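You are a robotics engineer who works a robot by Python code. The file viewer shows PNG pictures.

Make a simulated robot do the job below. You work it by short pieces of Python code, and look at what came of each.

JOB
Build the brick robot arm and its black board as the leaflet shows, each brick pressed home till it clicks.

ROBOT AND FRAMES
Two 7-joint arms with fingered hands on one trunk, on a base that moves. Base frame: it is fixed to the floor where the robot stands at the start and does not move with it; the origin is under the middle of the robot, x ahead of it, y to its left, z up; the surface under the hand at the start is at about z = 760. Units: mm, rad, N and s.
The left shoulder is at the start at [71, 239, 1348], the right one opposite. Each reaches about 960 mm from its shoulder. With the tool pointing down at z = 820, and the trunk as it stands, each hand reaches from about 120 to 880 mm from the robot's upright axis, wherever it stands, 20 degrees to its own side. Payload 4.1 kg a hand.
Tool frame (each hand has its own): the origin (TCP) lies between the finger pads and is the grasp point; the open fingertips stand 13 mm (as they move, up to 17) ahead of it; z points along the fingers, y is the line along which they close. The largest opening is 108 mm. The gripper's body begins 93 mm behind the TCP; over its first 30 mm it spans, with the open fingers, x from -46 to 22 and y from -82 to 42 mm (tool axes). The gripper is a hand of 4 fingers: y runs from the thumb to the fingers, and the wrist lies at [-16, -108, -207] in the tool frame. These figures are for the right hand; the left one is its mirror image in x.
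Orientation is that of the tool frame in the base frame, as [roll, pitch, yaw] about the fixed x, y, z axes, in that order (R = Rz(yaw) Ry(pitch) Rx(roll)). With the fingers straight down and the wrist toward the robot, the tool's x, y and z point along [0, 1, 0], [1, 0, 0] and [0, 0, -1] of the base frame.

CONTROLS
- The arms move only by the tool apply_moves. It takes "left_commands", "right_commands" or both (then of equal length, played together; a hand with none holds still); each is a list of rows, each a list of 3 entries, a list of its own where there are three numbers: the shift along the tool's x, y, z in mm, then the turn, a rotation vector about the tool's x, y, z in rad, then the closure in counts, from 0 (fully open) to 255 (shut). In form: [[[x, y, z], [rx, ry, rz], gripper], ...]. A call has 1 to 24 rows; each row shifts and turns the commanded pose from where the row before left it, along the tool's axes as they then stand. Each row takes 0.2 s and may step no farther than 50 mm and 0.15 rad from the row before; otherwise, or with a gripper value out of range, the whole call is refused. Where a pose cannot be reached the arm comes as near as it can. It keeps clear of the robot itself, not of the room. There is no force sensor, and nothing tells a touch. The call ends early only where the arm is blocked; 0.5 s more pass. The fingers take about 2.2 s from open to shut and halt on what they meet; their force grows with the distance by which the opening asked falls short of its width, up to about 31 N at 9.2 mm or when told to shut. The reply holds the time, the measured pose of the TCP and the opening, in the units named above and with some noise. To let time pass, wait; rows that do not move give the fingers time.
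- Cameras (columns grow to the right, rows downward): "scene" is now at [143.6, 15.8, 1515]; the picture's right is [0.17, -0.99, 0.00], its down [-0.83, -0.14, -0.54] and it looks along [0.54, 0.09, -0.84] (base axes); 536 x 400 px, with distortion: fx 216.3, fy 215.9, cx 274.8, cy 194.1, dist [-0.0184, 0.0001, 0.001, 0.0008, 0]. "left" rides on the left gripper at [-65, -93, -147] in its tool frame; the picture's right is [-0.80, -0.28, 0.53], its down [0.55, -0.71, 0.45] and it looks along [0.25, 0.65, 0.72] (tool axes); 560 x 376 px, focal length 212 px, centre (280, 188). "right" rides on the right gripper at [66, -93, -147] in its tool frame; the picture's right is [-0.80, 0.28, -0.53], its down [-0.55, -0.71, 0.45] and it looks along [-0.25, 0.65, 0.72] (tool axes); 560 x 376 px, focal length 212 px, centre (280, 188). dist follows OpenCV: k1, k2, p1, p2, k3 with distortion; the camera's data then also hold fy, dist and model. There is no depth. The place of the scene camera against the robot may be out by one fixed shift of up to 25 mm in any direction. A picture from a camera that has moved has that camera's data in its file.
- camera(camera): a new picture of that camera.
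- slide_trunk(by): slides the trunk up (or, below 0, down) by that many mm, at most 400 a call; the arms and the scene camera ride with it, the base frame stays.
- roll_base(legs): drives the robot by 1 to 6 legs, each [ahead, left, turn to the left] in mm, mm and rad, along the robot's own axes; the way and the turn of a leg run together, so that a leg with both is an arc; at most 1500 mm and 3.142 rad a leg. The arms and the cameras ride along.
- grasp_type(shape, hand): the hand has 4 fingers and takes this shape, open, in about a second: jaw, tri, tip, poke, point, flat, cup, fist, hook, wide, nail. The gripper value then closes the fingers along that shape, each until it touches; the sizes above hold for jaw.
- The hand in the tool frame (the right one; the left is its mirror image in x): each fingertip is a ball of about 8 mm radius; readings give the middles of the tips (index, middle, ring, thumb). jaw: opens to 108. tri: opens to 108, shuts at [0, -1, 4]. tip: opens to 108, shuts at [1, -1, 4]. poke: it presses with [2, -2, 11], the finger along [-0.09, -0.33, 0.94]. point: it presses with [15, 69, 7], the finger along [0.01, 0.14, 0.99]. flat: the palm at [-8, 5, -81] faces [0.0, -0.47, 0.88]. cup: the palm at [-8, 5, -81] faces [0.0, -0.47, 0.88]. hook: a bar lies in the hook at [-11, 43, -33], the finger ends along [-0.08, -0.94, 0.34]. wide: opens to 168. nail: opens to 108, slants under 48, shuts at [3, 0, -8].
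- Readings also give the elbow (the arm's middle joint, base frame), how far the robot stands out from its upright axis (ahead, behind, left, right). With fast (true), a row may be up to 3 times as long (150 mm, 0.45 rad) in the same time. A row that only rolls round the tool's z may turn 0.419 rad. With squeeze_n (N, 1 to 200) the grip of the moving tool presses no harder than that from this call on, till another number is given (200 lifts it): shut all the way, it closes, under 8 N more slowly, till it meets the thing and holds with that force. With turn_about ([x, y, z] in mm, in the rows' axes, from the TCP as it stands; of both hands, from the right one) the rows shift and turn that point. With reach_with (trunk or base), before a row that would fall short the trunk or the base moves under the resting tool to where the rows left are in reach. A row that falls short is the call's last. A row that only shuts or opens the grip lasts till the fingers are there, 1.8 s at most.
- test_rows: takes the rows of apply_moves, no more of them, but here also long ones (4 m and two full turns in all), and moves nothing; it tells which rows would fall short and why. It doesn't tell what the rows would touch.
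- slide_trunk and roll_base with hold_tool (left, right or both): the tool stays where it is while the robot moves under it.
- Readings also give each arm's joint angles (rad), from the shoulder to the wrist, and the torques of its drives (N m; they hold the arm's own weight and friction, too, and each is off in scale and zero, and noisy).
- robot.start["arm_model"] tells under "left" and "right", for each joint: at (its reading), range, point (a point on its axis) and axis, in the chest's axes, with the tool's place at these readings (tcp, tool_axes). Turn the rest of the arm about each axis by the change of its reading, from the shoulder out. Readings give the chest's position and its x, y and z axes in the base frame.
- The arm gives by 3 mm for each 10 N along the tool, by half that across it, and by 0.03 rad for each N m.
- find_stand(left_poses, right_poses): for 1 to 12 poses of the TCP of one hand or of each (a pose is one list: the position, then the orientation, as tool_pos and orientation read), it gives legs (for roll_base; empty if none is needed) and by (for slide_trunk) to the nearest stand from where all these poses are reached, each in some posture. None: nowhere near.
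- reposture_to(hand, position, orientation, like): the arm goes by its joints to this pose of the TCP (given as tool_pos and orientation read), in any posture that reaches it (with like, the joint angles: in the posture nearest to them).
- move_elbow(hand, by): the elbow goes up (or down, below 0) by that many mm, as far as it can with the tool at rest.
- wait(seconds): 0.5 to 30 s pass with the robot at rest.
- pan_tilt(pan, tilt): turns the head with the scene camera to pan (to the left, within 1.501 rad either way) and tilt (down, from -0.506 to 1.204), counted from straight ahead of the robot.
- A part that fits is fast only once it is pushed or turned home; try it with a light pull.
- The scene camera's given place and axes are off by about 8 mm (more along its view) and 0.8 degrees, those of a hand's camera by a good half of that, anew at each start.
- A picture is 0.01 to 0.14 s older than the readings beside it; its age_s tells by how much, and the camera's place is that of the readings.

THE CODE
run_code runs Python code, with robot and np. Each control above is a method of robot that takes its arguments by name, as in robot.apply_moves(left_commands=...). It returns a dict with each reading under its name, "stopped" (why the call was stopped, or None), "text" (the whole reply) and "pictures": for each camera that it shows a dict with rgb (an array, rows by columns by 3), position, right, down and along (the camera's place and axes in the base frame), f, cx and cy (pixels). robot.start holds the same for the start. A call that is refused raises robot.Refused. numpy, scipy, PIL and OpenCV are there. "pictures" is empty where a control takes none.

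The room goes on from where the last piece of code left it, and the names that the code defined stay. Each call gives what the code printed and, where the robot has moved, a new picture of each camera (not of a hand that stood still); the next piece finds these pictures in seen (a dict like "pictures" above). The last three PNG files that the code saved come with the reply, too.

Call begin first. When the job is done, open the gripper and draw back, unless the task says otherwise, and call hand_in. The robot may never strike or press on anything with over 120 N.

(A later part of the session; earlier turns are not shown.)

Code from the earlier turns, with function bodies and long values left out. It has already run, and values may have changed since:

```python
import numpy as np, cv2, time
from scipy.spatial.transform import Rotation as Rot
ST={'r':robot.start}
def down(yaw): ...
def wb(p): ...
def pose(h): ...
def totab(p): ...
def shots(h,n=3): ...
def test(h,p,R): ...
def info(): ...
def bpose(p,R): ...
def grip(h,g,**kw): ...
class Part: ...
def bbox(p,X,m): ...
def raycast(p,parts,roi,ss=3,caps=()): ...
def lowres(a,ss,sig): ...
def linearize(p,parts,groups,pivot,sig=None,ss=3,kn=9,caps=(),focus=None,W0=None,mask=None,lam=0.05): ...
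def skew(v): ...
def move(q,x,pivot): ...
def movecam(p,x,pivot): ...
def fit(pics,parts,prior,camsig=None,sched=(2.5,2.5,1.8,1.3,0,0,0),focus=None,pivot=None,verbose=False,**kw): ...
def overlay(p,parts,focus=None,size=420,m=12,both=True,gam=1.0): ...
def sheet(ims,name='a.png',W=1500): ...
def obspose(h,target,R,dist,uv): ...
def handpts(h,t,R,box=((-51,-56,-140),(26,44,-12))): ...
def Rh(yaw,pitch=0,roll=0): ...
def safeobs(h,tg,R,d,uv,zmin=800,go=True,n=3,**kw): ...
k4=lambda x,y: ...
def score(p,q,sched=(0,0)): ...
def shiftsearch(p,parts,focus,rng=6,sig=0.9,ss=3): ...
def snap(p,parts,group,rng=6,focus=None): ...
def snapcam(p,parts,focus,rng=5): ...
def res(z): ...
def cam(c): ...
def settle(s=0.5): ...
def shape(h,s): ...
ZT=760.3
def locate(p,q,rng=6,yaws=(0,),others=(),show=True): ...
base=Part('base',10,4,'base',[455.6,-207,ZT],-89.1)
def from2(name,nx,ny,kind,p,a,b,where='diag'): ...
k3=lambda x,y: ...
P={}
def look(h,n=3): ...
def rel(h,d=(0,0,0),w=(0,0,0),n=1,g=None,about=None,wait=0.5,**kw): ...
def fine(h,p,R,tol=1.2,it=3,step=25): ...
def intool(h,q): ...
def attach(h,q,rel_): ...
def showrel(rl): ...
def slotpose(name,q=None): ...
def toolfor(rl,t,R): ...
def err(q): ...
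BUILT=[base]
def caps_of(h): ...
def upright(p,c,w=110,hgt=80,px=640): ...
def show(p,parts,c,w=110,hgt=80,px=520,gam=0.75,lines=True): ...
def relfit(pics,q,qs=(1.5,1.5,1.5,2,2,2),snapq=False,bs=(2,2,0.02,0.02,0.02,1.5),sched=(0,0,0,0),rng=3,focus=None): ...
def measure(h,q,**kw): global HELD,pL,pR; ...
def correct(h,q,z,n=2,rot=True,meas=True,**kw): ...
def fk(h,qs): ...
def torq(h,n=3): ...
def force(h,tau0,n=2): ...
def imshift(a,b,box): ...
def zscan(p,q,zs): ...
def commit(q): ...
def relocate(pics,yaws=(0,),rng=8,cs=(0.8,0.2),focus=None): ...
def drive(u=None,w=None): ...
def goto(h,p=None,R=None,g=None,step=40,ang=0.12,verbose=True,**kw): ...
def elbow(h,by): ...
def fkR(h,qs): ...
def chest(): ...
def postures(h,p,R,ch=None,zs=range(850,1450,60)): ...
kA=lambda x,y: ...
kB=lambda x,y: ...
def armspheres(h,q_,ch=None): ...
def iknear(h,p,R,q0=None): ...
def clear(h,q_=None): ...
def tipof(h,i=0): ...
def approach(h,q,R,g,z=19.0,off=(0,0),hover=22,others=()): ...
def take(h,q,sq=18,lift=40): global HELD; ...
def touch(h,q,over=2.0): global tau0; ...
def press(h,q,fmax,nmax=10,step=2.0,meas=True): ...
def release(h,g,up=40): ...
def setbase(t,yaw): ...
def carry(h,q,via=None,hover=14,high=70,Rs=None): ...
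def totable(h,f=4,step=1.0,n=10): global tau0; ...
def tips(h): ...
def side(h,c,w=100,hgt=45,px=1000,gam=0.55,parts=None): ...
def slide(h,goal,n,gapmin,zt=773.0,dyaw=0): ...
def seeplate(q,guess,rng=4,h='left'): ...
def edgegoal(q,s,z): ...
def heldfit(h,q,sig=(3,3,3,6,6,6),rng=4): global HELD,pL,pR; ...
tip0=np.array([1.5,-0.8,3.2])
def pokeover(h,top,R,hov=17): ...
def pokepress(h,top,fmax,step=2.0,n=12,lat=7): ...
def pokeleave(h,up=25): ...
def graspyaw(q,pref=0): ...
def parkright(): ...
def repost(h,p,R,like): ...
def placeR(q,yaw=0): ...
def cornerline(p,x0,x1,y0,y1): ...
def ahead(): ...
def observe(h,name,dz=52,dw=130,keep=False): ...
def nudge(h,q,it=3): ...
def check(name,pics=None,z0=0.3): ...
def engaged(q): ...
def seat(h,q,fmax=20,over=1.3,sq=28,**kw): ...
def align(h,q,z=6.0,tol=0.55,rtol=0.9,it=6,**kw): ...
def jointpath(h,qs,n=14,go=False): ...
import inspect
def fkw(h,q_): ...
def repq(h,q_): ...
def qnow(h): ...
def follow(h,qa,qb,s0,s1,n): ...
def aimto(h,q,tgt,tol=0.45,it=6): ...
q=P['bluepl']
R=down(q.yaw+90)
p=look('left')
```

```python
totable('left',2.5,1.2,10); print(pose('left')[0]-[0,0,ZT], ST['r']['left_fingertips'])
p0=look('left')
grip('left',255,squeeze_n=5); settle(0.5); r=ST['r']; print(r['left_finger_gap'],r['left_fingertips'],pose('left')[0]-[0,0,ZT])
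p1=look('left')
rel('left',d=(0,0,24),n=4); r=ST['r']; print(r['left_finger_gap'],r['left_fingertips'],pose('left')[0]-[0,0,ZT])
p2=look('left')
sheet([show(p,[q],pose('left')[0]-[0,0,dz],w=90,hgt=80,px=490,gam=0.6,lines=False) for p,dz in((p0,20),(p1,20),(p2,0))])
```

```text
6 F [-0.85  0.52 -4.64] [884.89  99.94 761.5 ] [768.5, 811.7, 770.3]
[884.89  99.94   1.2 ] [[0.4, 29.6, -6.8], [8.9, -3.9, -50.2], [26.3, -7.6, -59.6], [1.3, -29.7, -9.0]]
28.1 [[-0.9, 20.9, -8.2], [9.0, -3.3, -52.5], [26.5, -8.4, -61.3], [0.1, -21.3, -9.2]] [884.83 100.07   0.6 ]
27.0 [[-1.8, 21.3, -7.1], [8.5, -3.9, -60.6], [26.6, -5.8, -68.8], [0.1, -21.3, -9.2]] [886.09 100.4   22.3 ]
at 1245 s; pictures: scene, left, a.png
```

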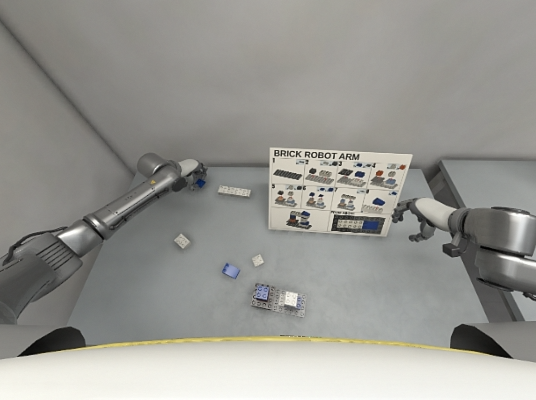

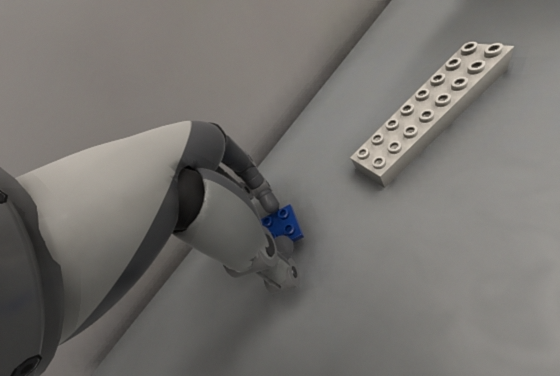

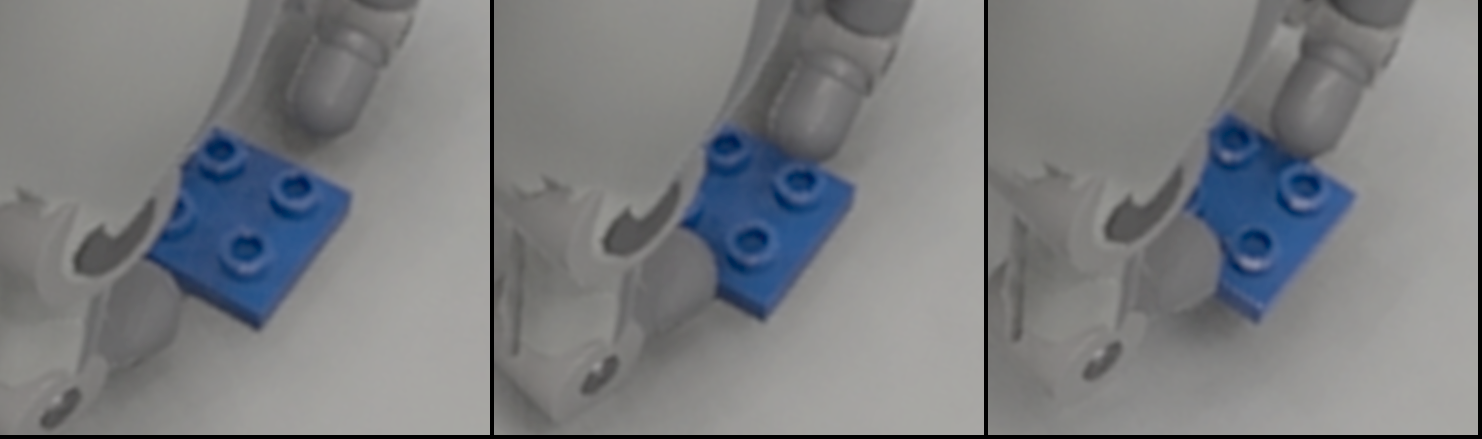

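```python
q.t=q.t+[1.3,0.4,21.7]
def heldfit2(h,q,tilts=(-20,-10,0,10,20),sig=(3,3,2,10,10,6)):
    p=look(h); t,R=pose(h); best=None
    for a in tilts:
        c=q.copy(); move(c,np.r_[0,0,0,np.radians(a)*R[:,1]],q.t+q.R@[0,0,3.2]); c.group=c.name
        snap(p,[c],c.group,3)
        o=fit([dict(p)],[c],{c.group:sig},sched=(1.5,1.2,1.0,0,0,0,0))
        print(a,c,o['rms'])
        if best is None or o['rms'][0]<best[0]: best=(o['rms'][0],c)
    q.t,q.R=best[1].t,best[1].R; return p
p=heldfit2('left',q); print(intool('left',q))
settle(2); p2=look('left')
sheet([show(p,[q],q.t,w=70,hgt=60,px=700,gam=0.6),show(p2,[q],q.t,w=70,hgt=60,px=700,gam=0.6)])
```

```text
-20 bluepl: 885.14 100.16 780.01 yaw -113.87 tilt -4.5,4.0 [np.float64(2.05)]
-10 bluepl: 886.30 100.02 781.65 yaw -114.61 tilt 9.1,-2.8 [np.float64(1.31)]
0 bluepl: 886.87 99.99 780.97 yaw -114.69 tilt 8.7,-3.3 [np.float64(1.31)]
10 bluepl: 886.89 100.04 780.93 yaw -114.71 tilt 9.0,-3.2 [np.float64(1.31)]
20 bluepl: 887.03 100.02 780.80 yaw -114.71 tilt 8.7,-3.5 [np.float64(1.31)]
(array([-0.26,  0.33,  0.96]), array([[-0.99, -0.01, -0.16],
       [-0.01,  1.  ,  0.02],
       [ 0.16,  0.02, -0.99]]))
at 1247 s; pictures: scene, a.png
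```

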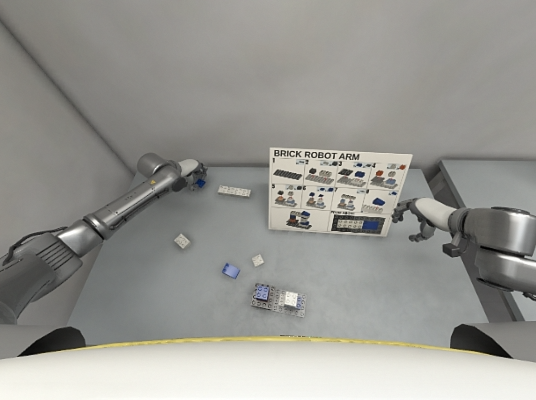

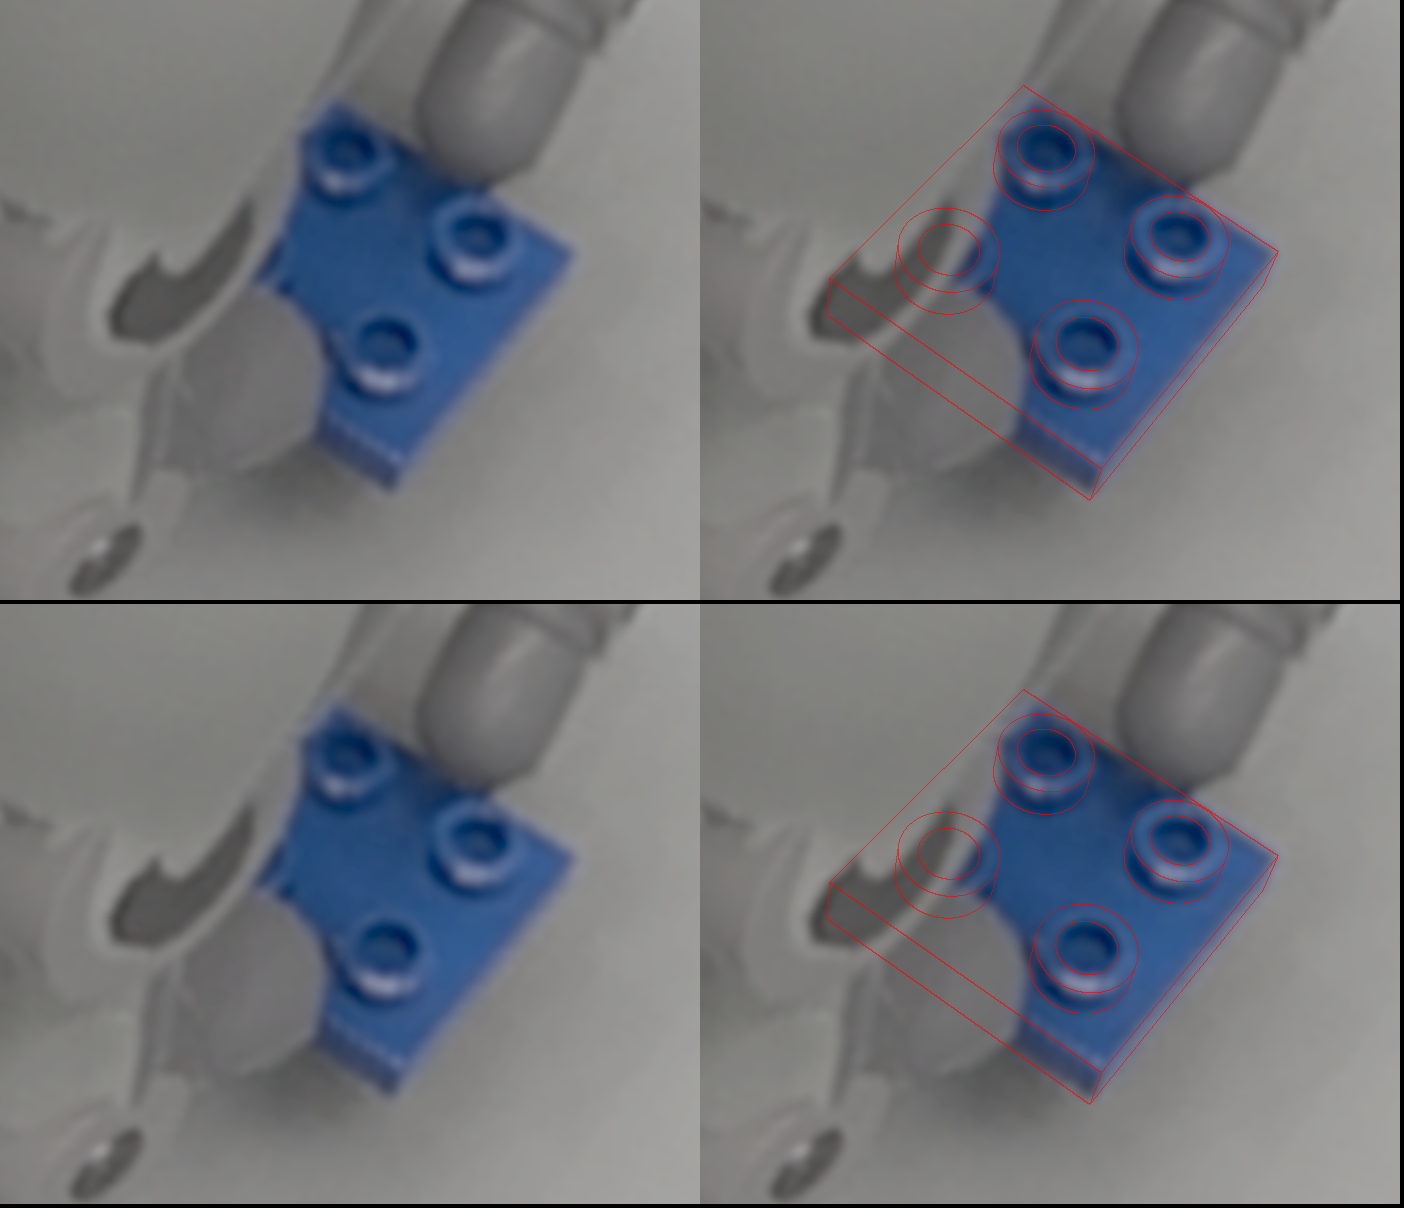

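```python
HELD=intool('left',q)
t,R=pose('left')
goto('left',np.r_[t[:2],ZT+48],R,step=10)
goto('left',np.array([760,30,ZT+48]),R,step=20); settle()
attach('left',q,HELD); p=heldfit2('left',q,tilts=(0,)); HELD=intool('left',q); print(HELD, ST['r']['left_finger_gap'])
drive(u=0); settle(); info()
attach('left',q,HELD); p=heldfit2('left',q,tilts=(0,)); HELD=intool('left',q); print(HELD)
sheet([show(p,[q],q.t,w=70,hgt=60,px=500,gam=0.6)])
```

```text
left at [886.47 100.59 809.5 ] err [0.41 0.29 1.2 ] rot [0. 0. 0.] gap 27.0
left at [759.66  30.02 806.6 ] err [-0.34  0.02 -1.7 ] rot [ 1. -3. -0.] gap 27.0
0 bluepl: 760.07 29.28 803.18 yaw -114.50 tilt 9.7,-3.5 [np.float64(1.62)]
(array([-0.73,  0.59,  3.32]), array([[-0.98, -0.01, -0.18],
       [-0.01,  1.  ,  0.02],
       [ 0.18,  0.02, -0.98]])) 27.0
base [  -5.96 -214.77    0.  ] 1.2513819163956619 chest [  -2.73 -215.82 1338.4 ] t 1253.2
left [517.36  29.57 806.3 ] rpy [  0.    -0.09 -23.83] elb [ 128.48  255.29 1037.5 ] q [0.131, 0.695, -0.695, 1.908, 0.349, -0.923, 0.435] nail 27.0
right [ 390.61 -581.88  921.9 ] rpy [ 0.34 -0.15 19.94] elb [  61.16 -833.07 1282.2 ] q [-0.215, 1.47, -0.688, 2.327, 0.14, -0.59, 1.086] tri 44.9
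base [  -5.86 -214.8     0.  ] 1.2513819163956619 chest [  -3.17 -215.89 1338.4 ] t 1253.7
left [516.98  29.38 806.6 ] rpy [  0.    -0.09 -23.83] elb [ 128.73  256.05 1038.7 ] q [0.131, 0.695, -0.695, 1.909, 0.349, -0.923, 0.435] nail 27.0
right [ 390.07 -581.92  922.2 ] rpy [ 0.34 -0.26 19.94] elb [  61.16 -833.07 1282.2 ] q [-0.216, 1.47, -0.688, 2.327, 0.14, -0.59, 1.086] tri 44.9
0 bluepl: 519.05 29.00 802.70 yaw -114.63 tilt 9.2,-3.8 [np.float64(2.1)]
(array([0.49, 2.04, 3.9 ]), array([[-0.98, -0.01, -0.17],
       [-0.01,  1.  ,  0.01],
       [ 0.17,  0.01, -0.99]]))
at 1254 s; pictures: scene, right, left, a.png
```

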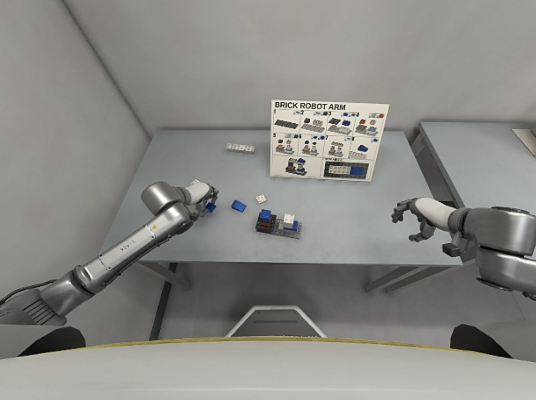

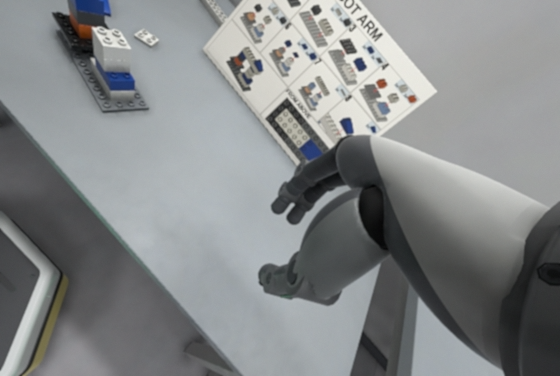

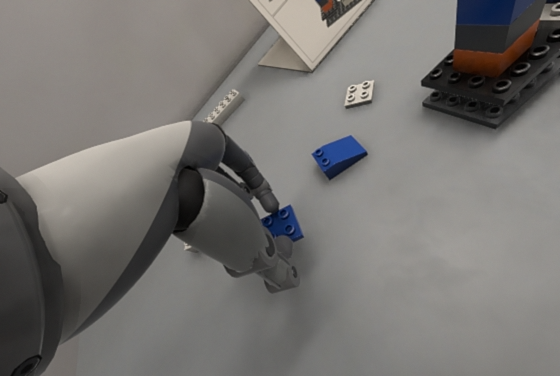

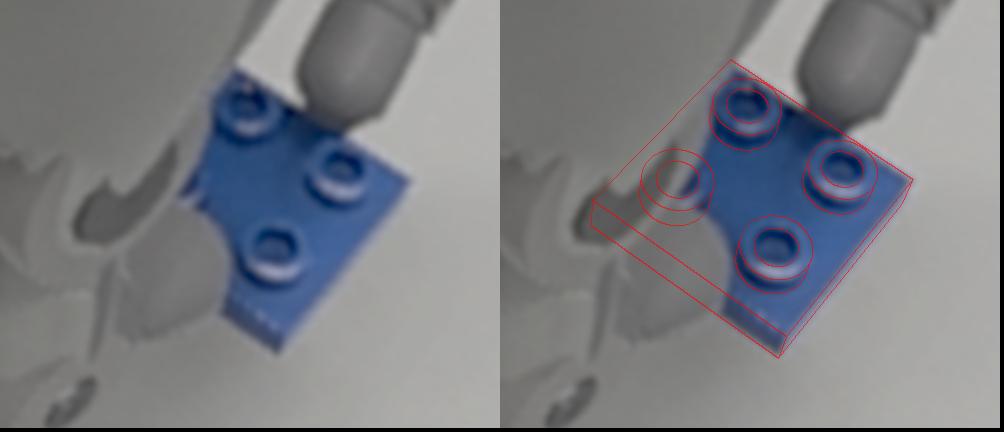

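```python
HELD=(np.array([-0.26,0.33,1.2]),HELD[1])
observe('right','bluepl'); info()
t,R=pose('left')
goto('left',np.r_[t[:2],ZT+130],R,step=20); goto('left',np.array([470,-110,ZT+135]),down(-15),step=20,ang=0.06); settle()
pl=look('left'); pr=look('right')
relocate([pl,pr],yaws=(-2,0,2),rng=10)
sheet([show(pl,BUILT,base.t+[0,0,45],w=220,hgt=170,px=700,gam=0.6),show(pr,BUILT,base.t+[0,0,45],w=220,hgt=150,px=700,gam=0.6)])
```

```text
right leaflet 214 palm | back wall 454 palm | side wall 853 palm | table 135 fore [0.082, 0.866, -0.784, 1.798, -0.237, 0.133, 0.518]
base [  -5.86 -214.8     0.  ] 1.2513819163956619 chest [  -2.58 -214.4  1338.5 ] t 1259.0
left [517.14  29.86 806.4 ] rpy [  0.    -0.09 -23.83] elb [ 128.75  256.78 1036.3 ] q [0.131, 0.696, -0.695, 1.909, 0.347, -0.923, 0.435] nail 27.0
right [ 539.93 -385.41  897.2 ] rpy [-25.01 -35.15  70.1 ] elb [ 124.4  -727.44 1078.9 ] q [0.082, 0.866, -0.784, 1.798, -0.237, 0.133, 0.518] fist 0.0
left at [515.76  28.2  890.8 ] err [-1.38 -1.65  0.5 ] rot [-1. -2.  0.] gap 27.0
left at [ 470.4  -107.84  897.1 ] err [0.4  2.16 1.8 ] rot [-2.  1. -2.] gap 27.0
score 0.68 0 [0.55 0.07 0.  ] base: 461.90 -224.27 760.36 yaw -100.25 tilt 0.2,0.2 [3.14, 2.41] 0.01
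at 1264 s; pictures: scene, right, left, a.png
```

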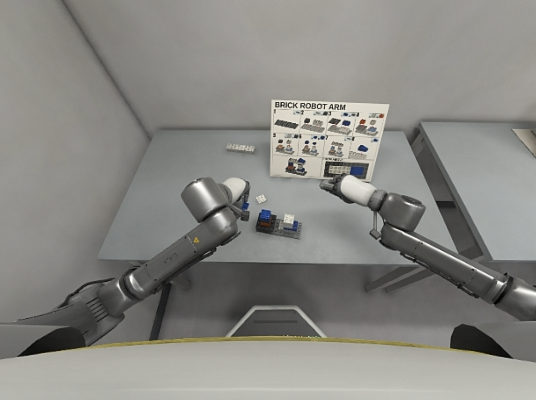

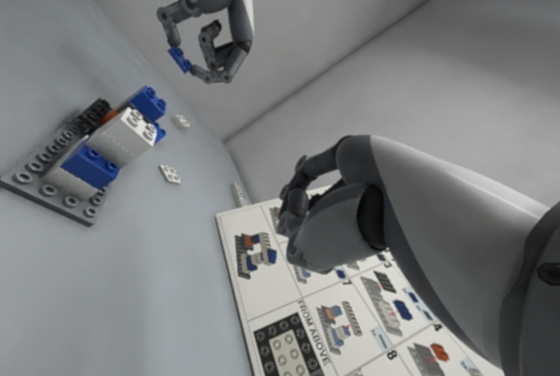

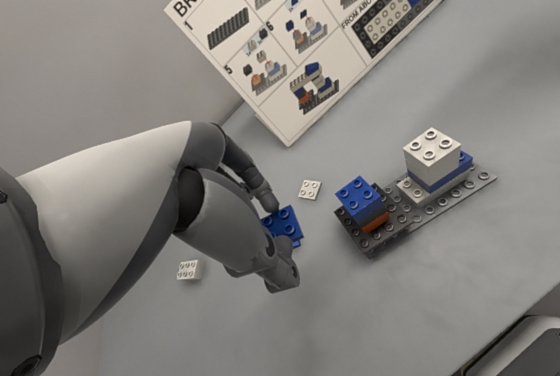

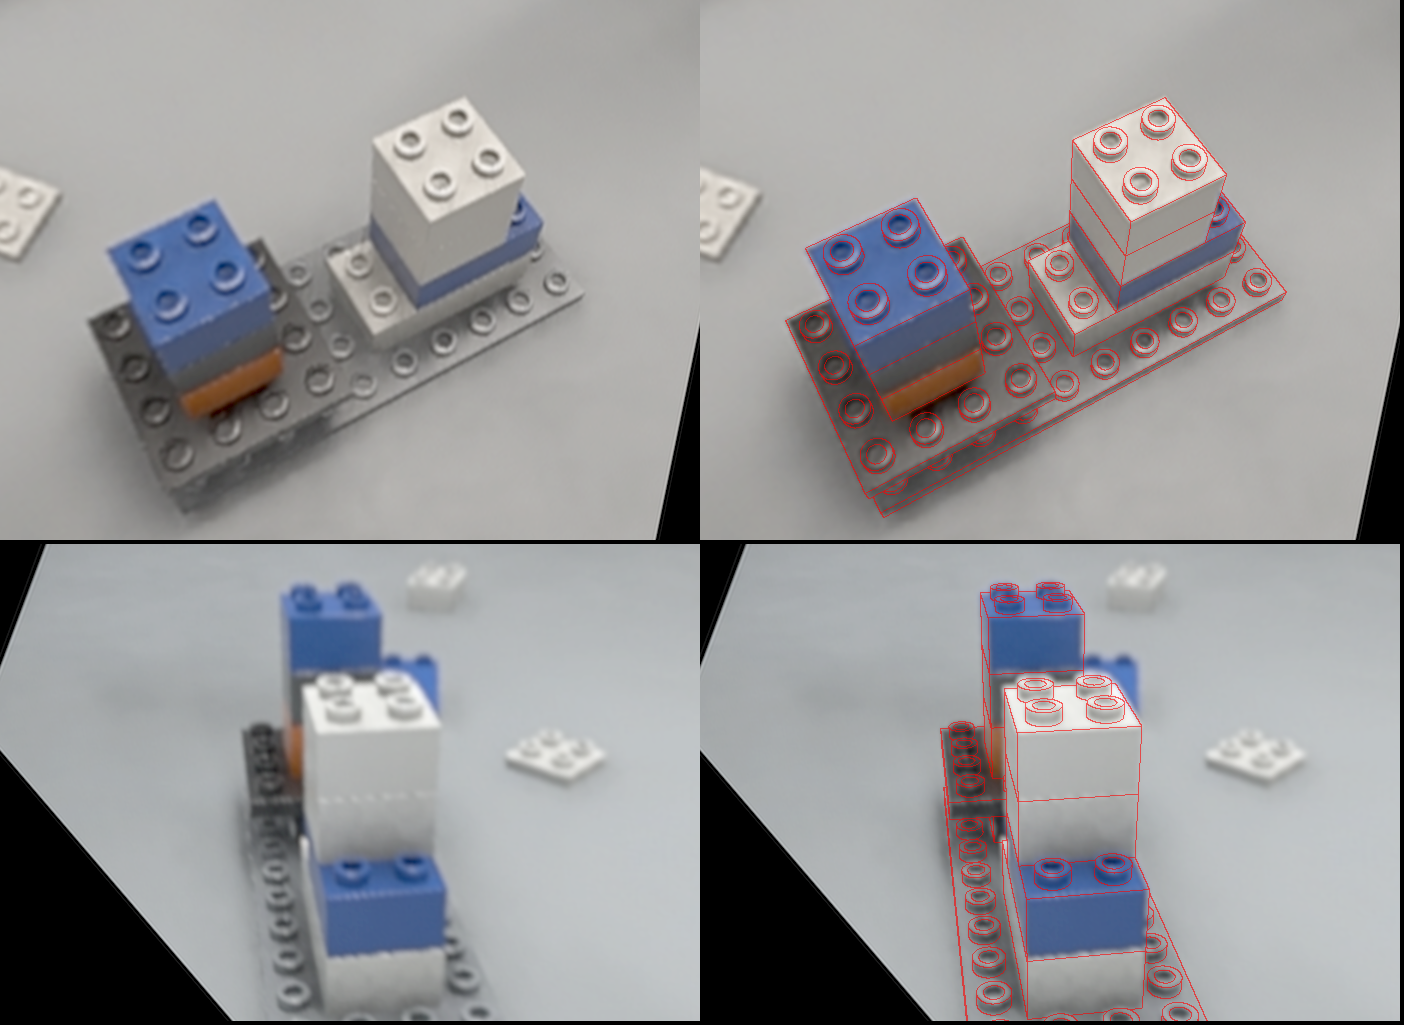

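```python
attach('left',q,HELD); print(q)
Rs=placeR(q); ts=slotpose('bluepl',q)[0]; print(ts,Rot.from_matrix(Rs).as_euler('xyz',degrees=True))
tt,RR=toolfor(HELD,ts+[0,0,40],Rs); print(tt,RR[:,2],test('left',tt,RR))
goto('left',tt,RR,step=18,ang=0.05)
tt,RR=toolfor(HELD,ts+[0,0,14],Rs); fine('left',tt,RR,step=10)
attach('left',q,HELD)
o=measure('left',q,qs=(3,3,3,4,4,4),sched=(1.8,1.3,1.0,0,0,0)); o=measure('left',q); info()
pl=look('left'); pr=look('right')
sheet([show(pl,BUILT+[q],q.t,w=90,hgt=70,px=700,gam=0.6),show(pr,BUILT+[q],q.t,w=90,hgt=70,px=700,gam=0.6)])
```

```text
bluepl: 470.58 -108.05 895.80 yaw -105.94 tilt 9.6,-2.2
[ 456.47 -256.    843.48] [  -0.2     0.13 -100.25]
[ 456.21 -255.49  884.62] [-0.03 -0.17 -0.99] every row is in reach
left at [ 456.85 -256.    881.2 ] err [ 0.64 -0.51 -3.42] rot [5. 0. 1.] gap 27.0
left fine 3 err [-1.58 -0.85  0.28] [0.25 0.09 0.04]
bluepl err [-0.08  0.73 11.34] rot [ 0.74  0.52 -0.13] rms [2.1, 2.31] last 0.06 | base [ 462.05 -224.3 ] -100.46
bluepl err [-0.12  0.73 11.36] rot [ 0.99  0.62 -0.09] rms [1.86, 2.08] last 0.1 | base [ 462.16 -224.13] -100.47
base [  -5.86 -214.8     0.  ] 1.2513819163956619 chest [  -2.98 -215.95 1339.2 ] t 1269.8
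left [ 454.64 -256.34  858.9 ] rpy [-9.57  0.03 -9.4 ] elb [173.36  84.04 977.  ] q [0.257, 0.229, -1.065, 1.936, -0.136, -1.363, 1.072] nail 26.9
right [ 540.85 -386.13  897.7 ] rpy [-24.89 -35.23  70.05] elb [ 127.7  -725.68 1076.4 ] q [0.082, 0.866, -0.785, 1.798, -0.237, 0.133, 0.518] fist 0.0
at 1270 s; pictures: scene, left, a.png
```

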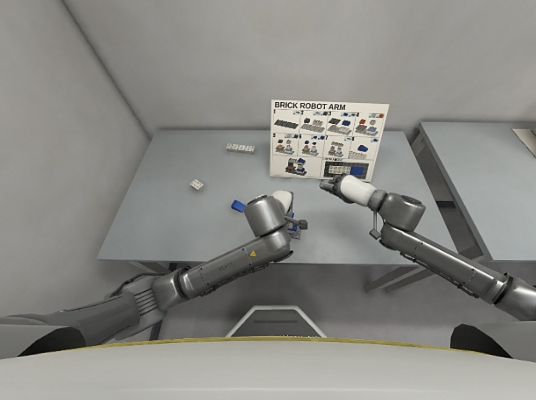

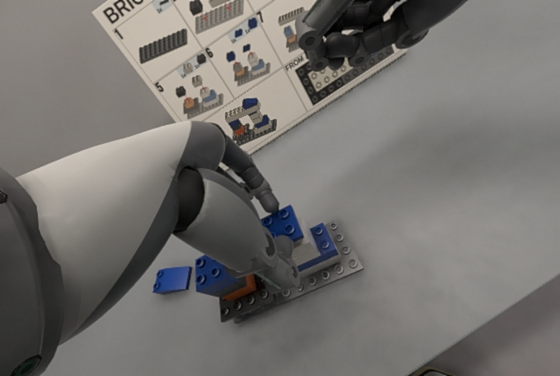

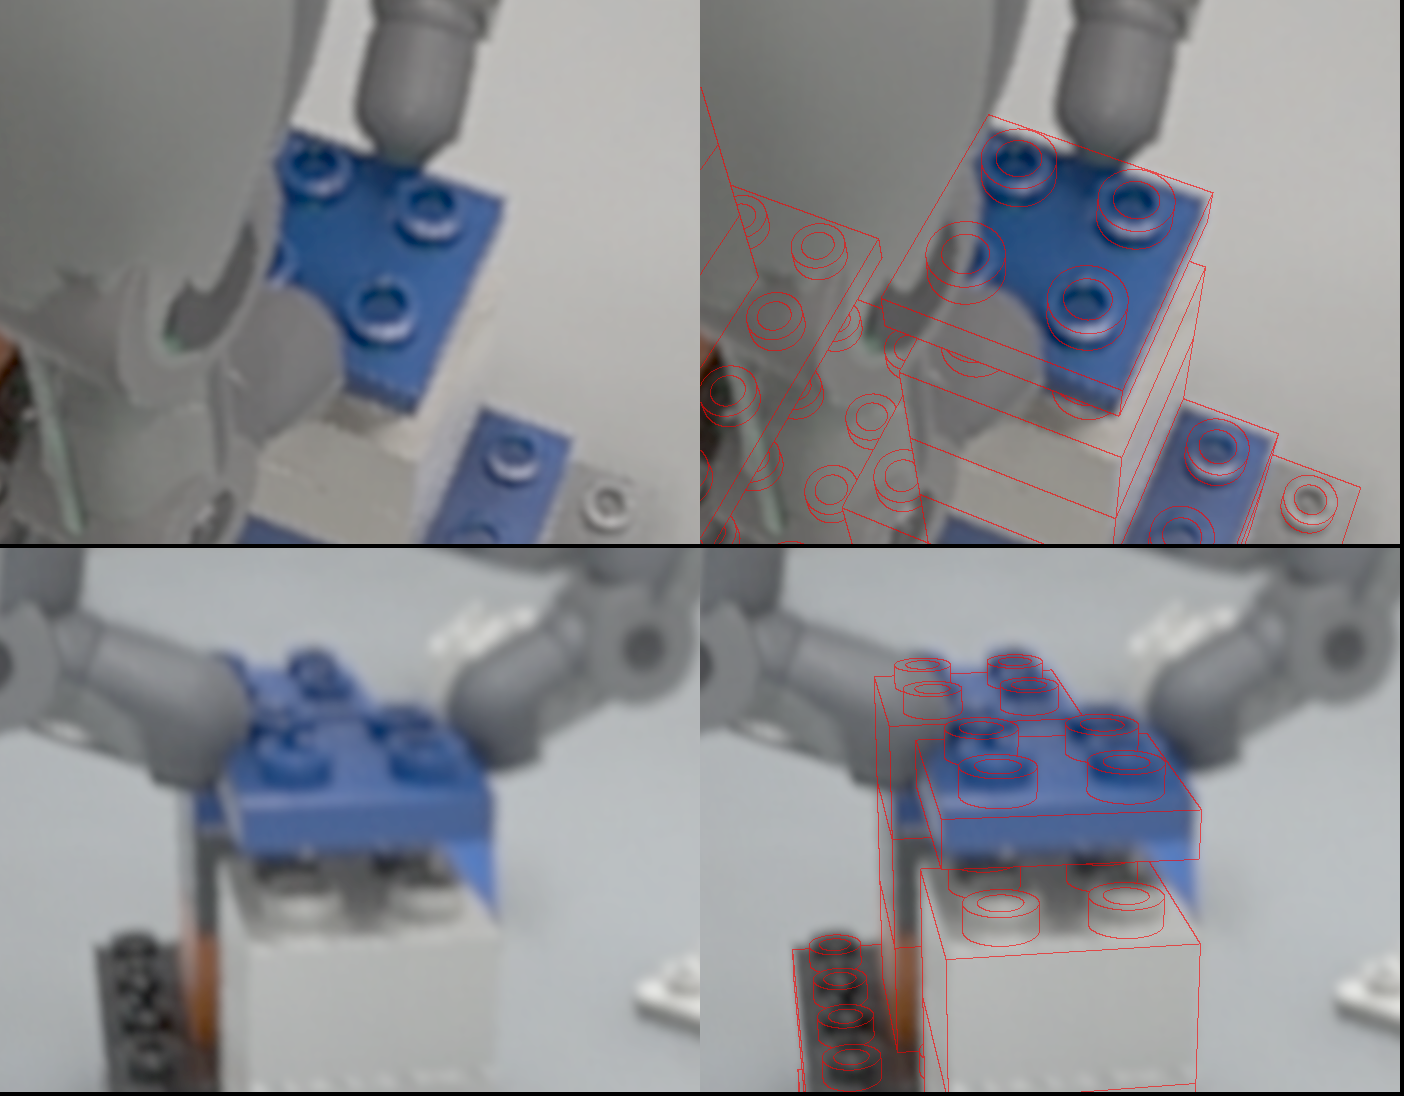

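```python
print(aimto('left',q,(0,0,5.4),tol=0.45,it=7))
touch('left',q,1.3); print(engaged(q),err(q))
pl=look('left'); pr=look('right')
sheet([show(pl,BUILT+[q],q.t,w=70,hgt=55,px=700,gam=0.6,lines=False),show(pr,BUILT+[q],q.t,w=70,hgt=55,px=700,gam=0.6,lines=False)])
```

```text
bluepl err [-2.49  0.18  9.98] rot [1.1  6.71 0.23] rms [1.95, 2.26] last 1.62 | base [ 462.47 -223.83] -100.51
bluepl err [-1.29 -0.86  7.55] rot [ 1.17  2.79 -0.02] rms [2.12, 1.82] last 0.79 | base [ 462.13 -223.45] -100.13
bluepl err [ 1.65 -0.8   4.5 ] rot [1.21 4.71 0.56] rms [1.76, 1.64] last 0.73 | base [ 461.8  -223.32] -99.97
bluepl err [ 1.49 -0.82  3.93] rot [0.12 1.15 0.3 ] rms [1.69, 1.49] last 0.16 | base [ 462.04 -223.02] -100.24
bluepl err [-0.16 -0.39  3.78] rot [1.22 2.86 0.35] rms [1.92, 1.82] last 0.17 | base [ 463.02 -222.6 ] -100.43
bluepl err [-0.43 -0.26  4.42] rot [-0.85  3.64 -0.48] rms [1.71, 1.72] last 0.23 | base [ 463.29 -222.42] -100.73
bluepl err [0.18 0.01 5.18] rot [-0.19  1.5  -0.51] rms [1.89, 1.53] last 0.38 | base [ 463.21 -222.56] -100.66
False
F [ 0.03  0.27 -3.26]
bluepl err [0.23 0.46 4.41] rot [ 0.82  1.92 -0.76] rms [1.92, 1.45] last 0.48 | base [ 462.96 -222.84] -100.59
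False (array([0.23, 0.46, 4.41]), array([ 0.82,  1.92, -0.76]))
at 1281 s; pictures: scene, left, a.png
```

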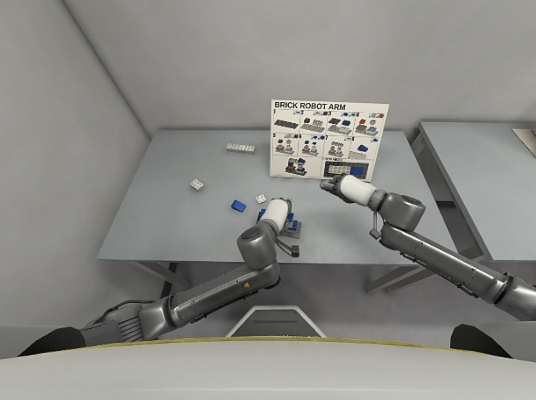

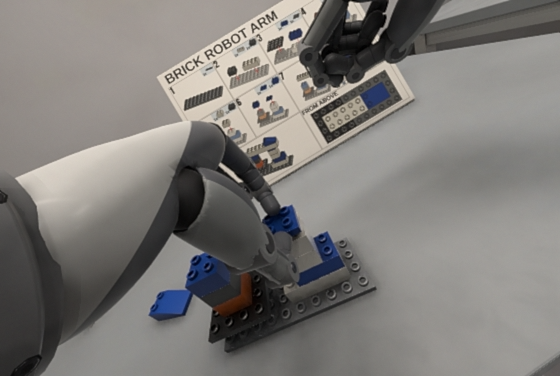

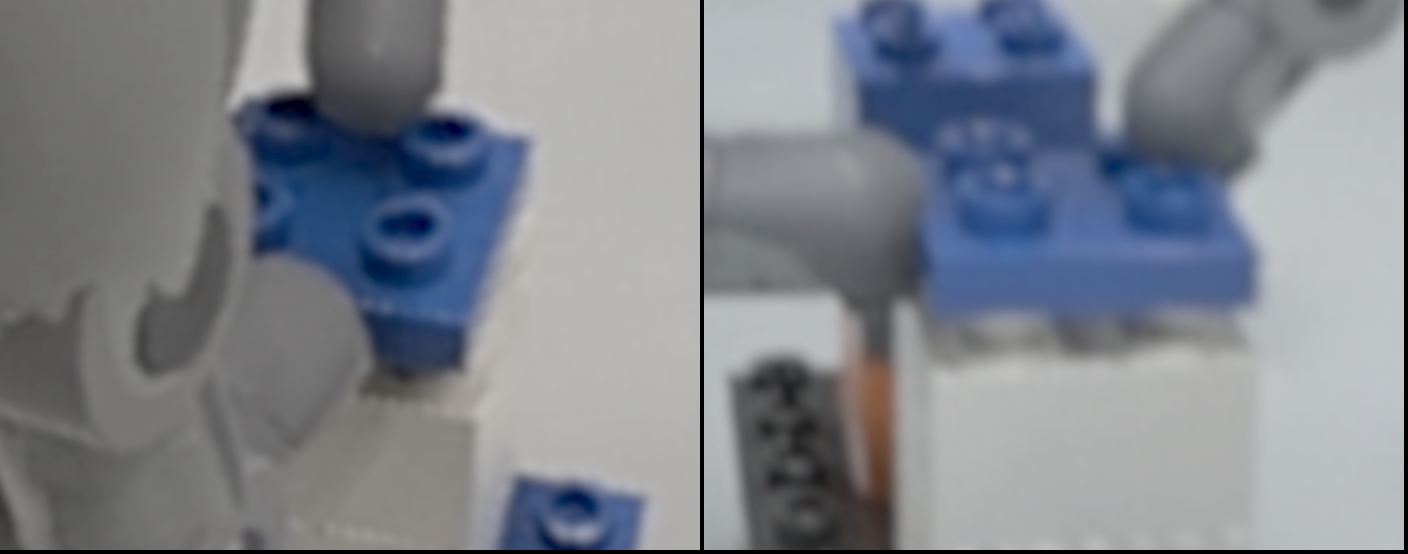

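```python
info(); print(clear('left'))
grip('left',170); settle(0.5)
def measure_free(q,qs=(1.5,1.5,1.0,2,2,2),sched=(1.2,1.0,0,0,0),hs=('left','right')):
    pics=[look(h) for h in hs]; relfit(pics,q,qs=qs,sched=sched); return pics
pl,pr=measure_free(q); info()
sheet([show(pl,BUILT+[q],q.t,w=70,hgt=55,px=700,gam=0.6),show(pr,BUILT+[q],q.t,w=70,hgt=55,px=700,gam=0.6)])
```

```text
base [  -5.86 -214.8     0.  ] 1.2513819163956619 chest [  -3.86 -216.4  1337.8 ] t 1281.0
left [ 455.39 -254.69  850.1 ] rpy [-10.45 -18.42 -10.41] elb [117.09 105.69 969.2 ] q [0.115, 0.288, -1.112, 1.855, -0.559, -0.991, 1.216] nail 21.0
right [ 540.76 -386.1   897.7 ] rpy [-24.89 -35.23  70.05] elb [ 128.72 -726.75 1075.  ] q [0.084, 0.866, -0.785, 1.798, -0.237, 0.133, 0.518] fist 0.0
leaflet 251 palm | back wall 513 palm | side wall 299 elbow | table 125 palm
bluepl err [-0.13 -0.35  4.11] rot [0.04 5.28 0.19] rms [1.48, 1.98] last 0.02 | base [ 463.84 -222.1 ] -100.63
base [  -5.86 -214.8     0.  ] 1.2513819163956619 chest [  -3.64 -216.37 1337.8 ] t 1283.0
left [ 456.57 -252.34  848.2 ] rpy [-10.33 -18.43 -10.45] elb [117.09 105.69 969.2 ] q [0.115, 0.288, -1.112, 1.854, -0.559, -0.991, 1.218] nail 36.9
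right [ 540.82 -386.23  897.7 ] rpy [-24.89 -35.23  70.05] elb [ 131.36 -728.02 1077.2 ] q [0.084, 0.866, -0.785, 1.798, -0.237, 0.133, 0.518] fist 0.0
at 1283 s; pictures: scene, left, a.png
```

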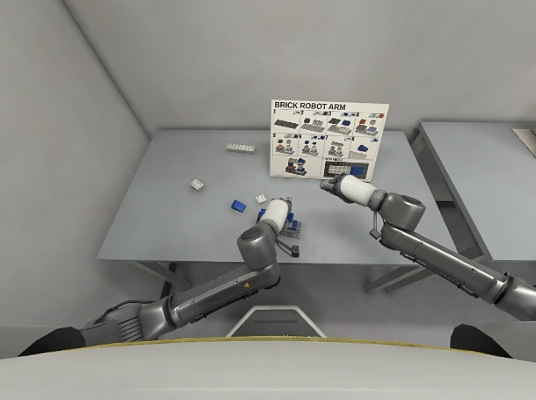

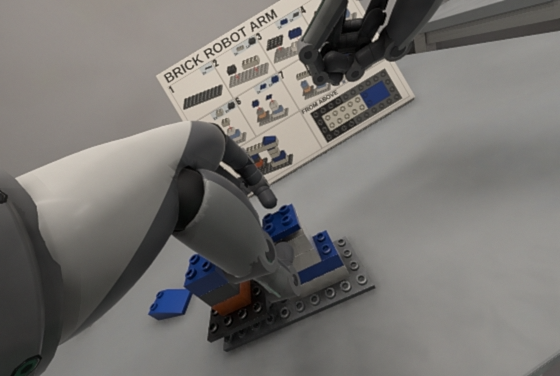

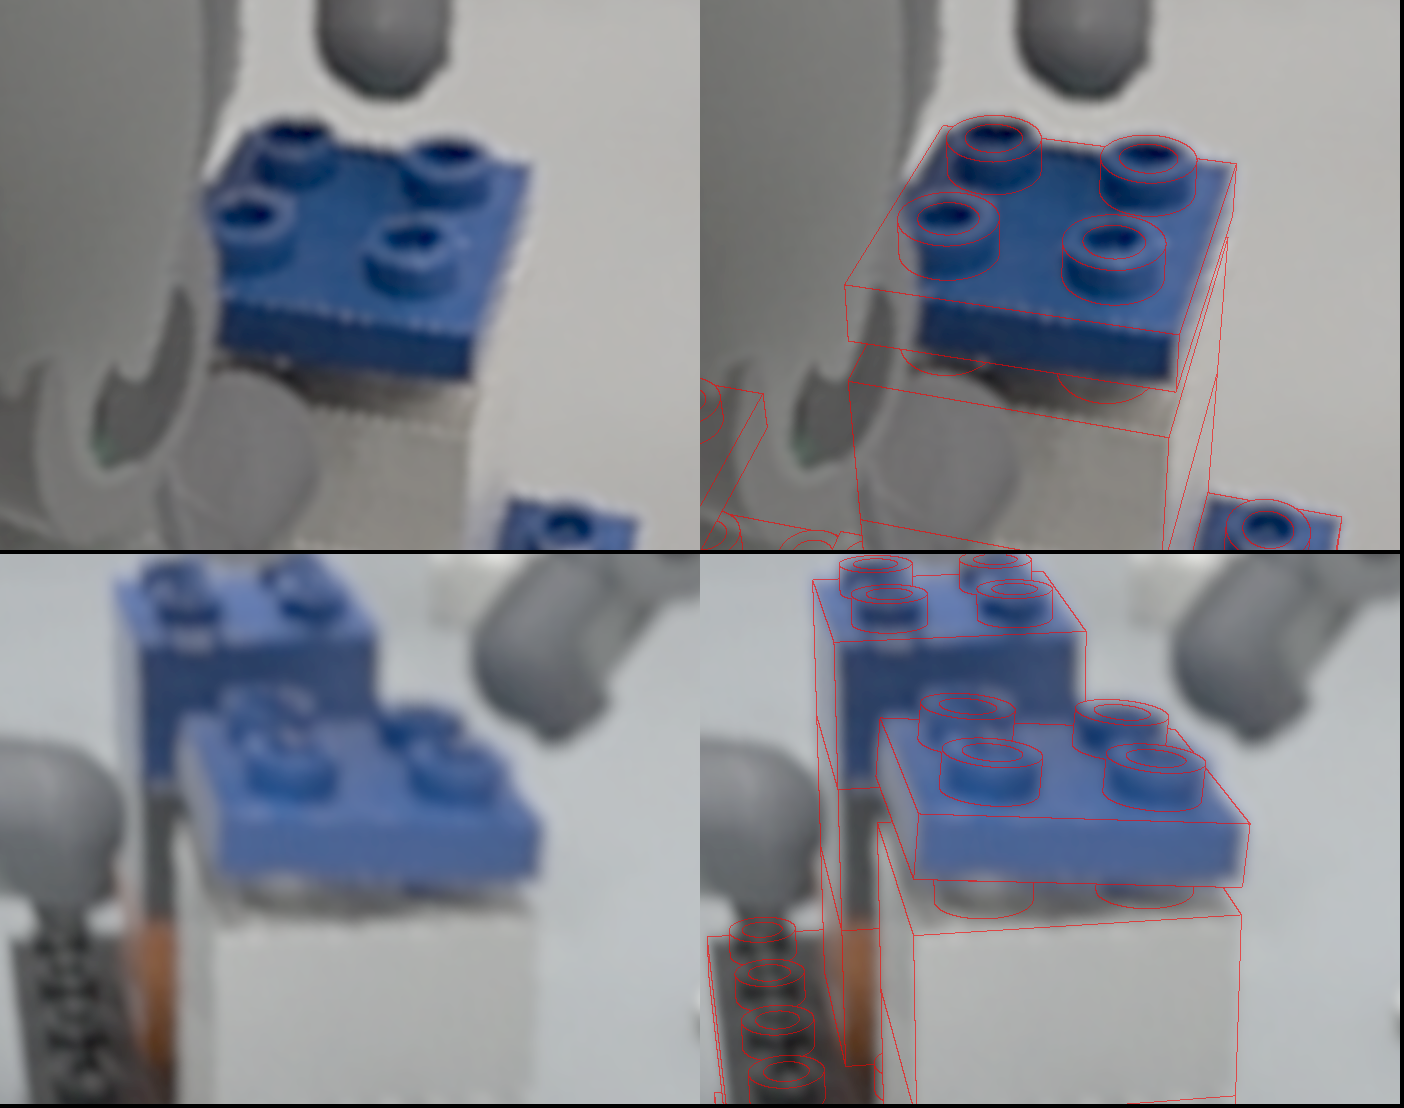

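```python
grip('left',135); rel('left',d=(-1,0,45),n=5)
t,R=pose('left'); goto('left',t+[0,0,15],down(-10),step=20,ang=0.08); shape('left','poke'); settle(); info()
pl,pr=measure_free(q)
print(ST['r']['left_fingertips'], tip0)
sheet([show(pl,BUILT+[q],q.t,w=70,hgt=55,px=700,gam=0.6),show(pr,BUILT+[q],q.t,w=70,hgt=55,px=700,gam=0.6)])
```

```text
left at [ 455.67 -254.78  908.1 ] err [ 0.3  -2.31  0.7 ] rot [0. 1. 3.] gap 51.2
base [  -5.86 -214.8     0.  ] 1.2513819163956619 chest [  -3.55 -215.45 1339.6 ] t 1289.7
left [ 455.73 -254.59  908.4 ] rpy [ 0.   -0.09 -9.85] elb [192.16  48.7  979.5 ] q [0.312, 0.14, -1.065, 1.991, -0.201, -1.632, 0.955] poke 0.0
right [ 540.85 -386.13  897.7 ] rpy [-24.95 -35.17  70.06] elb [ 124.48 -725.58 1076.5 ] q [0.082, 0.864, -0.785, 1.798, -0.239, 0.133, 0.518] fist 0.0
bluepl err [0.06 0.16 3.99] rot [-0.2   5.94 -0.25] rms [2.16, 1.84] last 0.04 | base [ 463.88 -222.03] -100.48
[[-1.8, 0.9, 2.4], [8.8, -3.9, -51.3], [27.0, -7.8, -59.9], [-6.2, -3.3, -44.7]] [ 1.5 -0.8  3.2]
at 1290 s; pictures: scene, left, a.png
```

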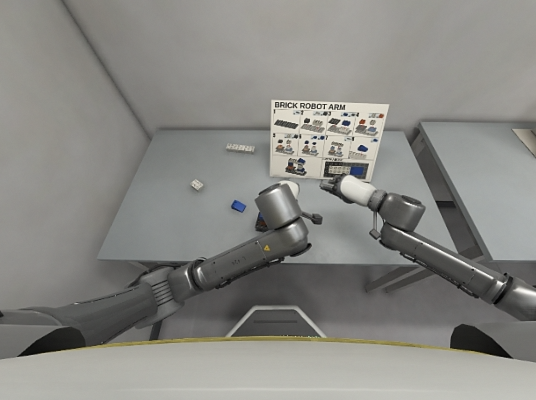

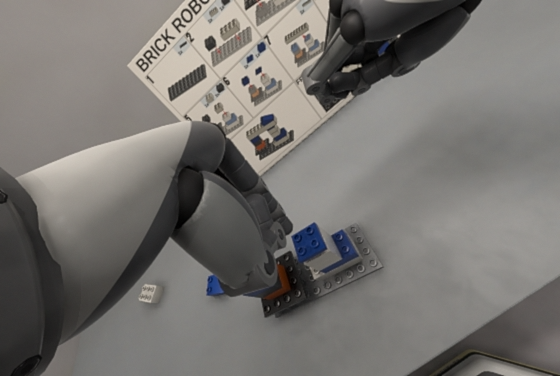

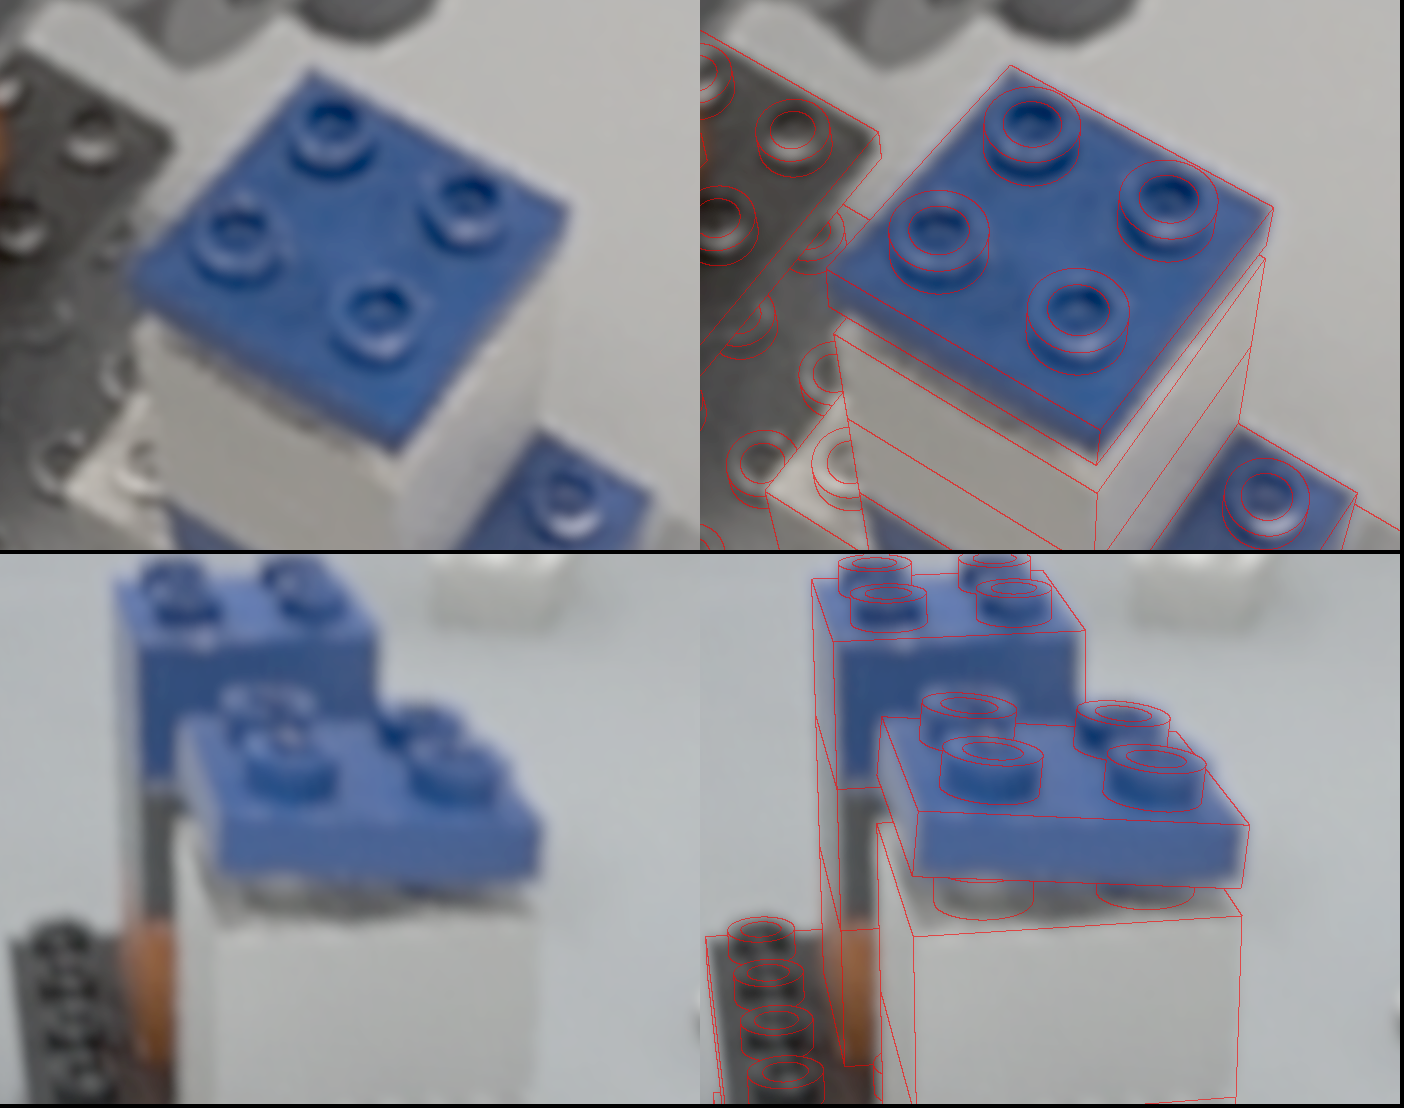

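```python
tip0=np.array([-1.8,0.6,2.6])
top=q.t+q.R@[0,0,6.4]; print(top)
pokeover('left',top,down(-10)); print(tipof('left',0)-top); info()
pl,pr=measure_free(q)
sheet([show(pl,BUILT+[q],q.t+[0,0,10],w=80,hgt=70,px=700,gam=0.6,lines=False),show(pr,BUILT+[q],q.t+[0,0,10],w=80,hgt=70,px=700,gam=0.6,lines=False)])
```

```text
[ 459.08 -253.48  853.89]
left fine 1 err [-0.58 -0.16  0.61] [-0.07 -0.08  0.15]
tip-top [ 0.52 -3.27 11.91]
[ 0.52 -3.27 11.91]
base [  -5.86 -214.8     0.  ] 1.2513819163956619 chest [  -3.55 -215.45 1339.6 ] t 1292.4
left [ 459.02 -254.82  868.2 ] rpy [ 0.   -0.09 -9.85] elb [180.87  56.37 976.2 ] q [0.281, 0.154, -1.079, 1.897, -0.223, -1.511, 0.981] poke 0.0
right [ 540.85 -386.13  897.6 ] rpy [-24.95 -35.17  70.06] elb [ 124.48 -725.58 1076.5 ] q [0.082, 0.864, -0.785, 1.798, -0.239, 0.133, 0.518] fist 0.0
bluepl err [-0.06  0.05  4.15] rot [ 0.18  6.44 -0.02] rms [2.0, 1.79] last 0.05 | base [ 463.97 -222.12] -100.48
at 1292 s; pictures: scene, left, a.png
```

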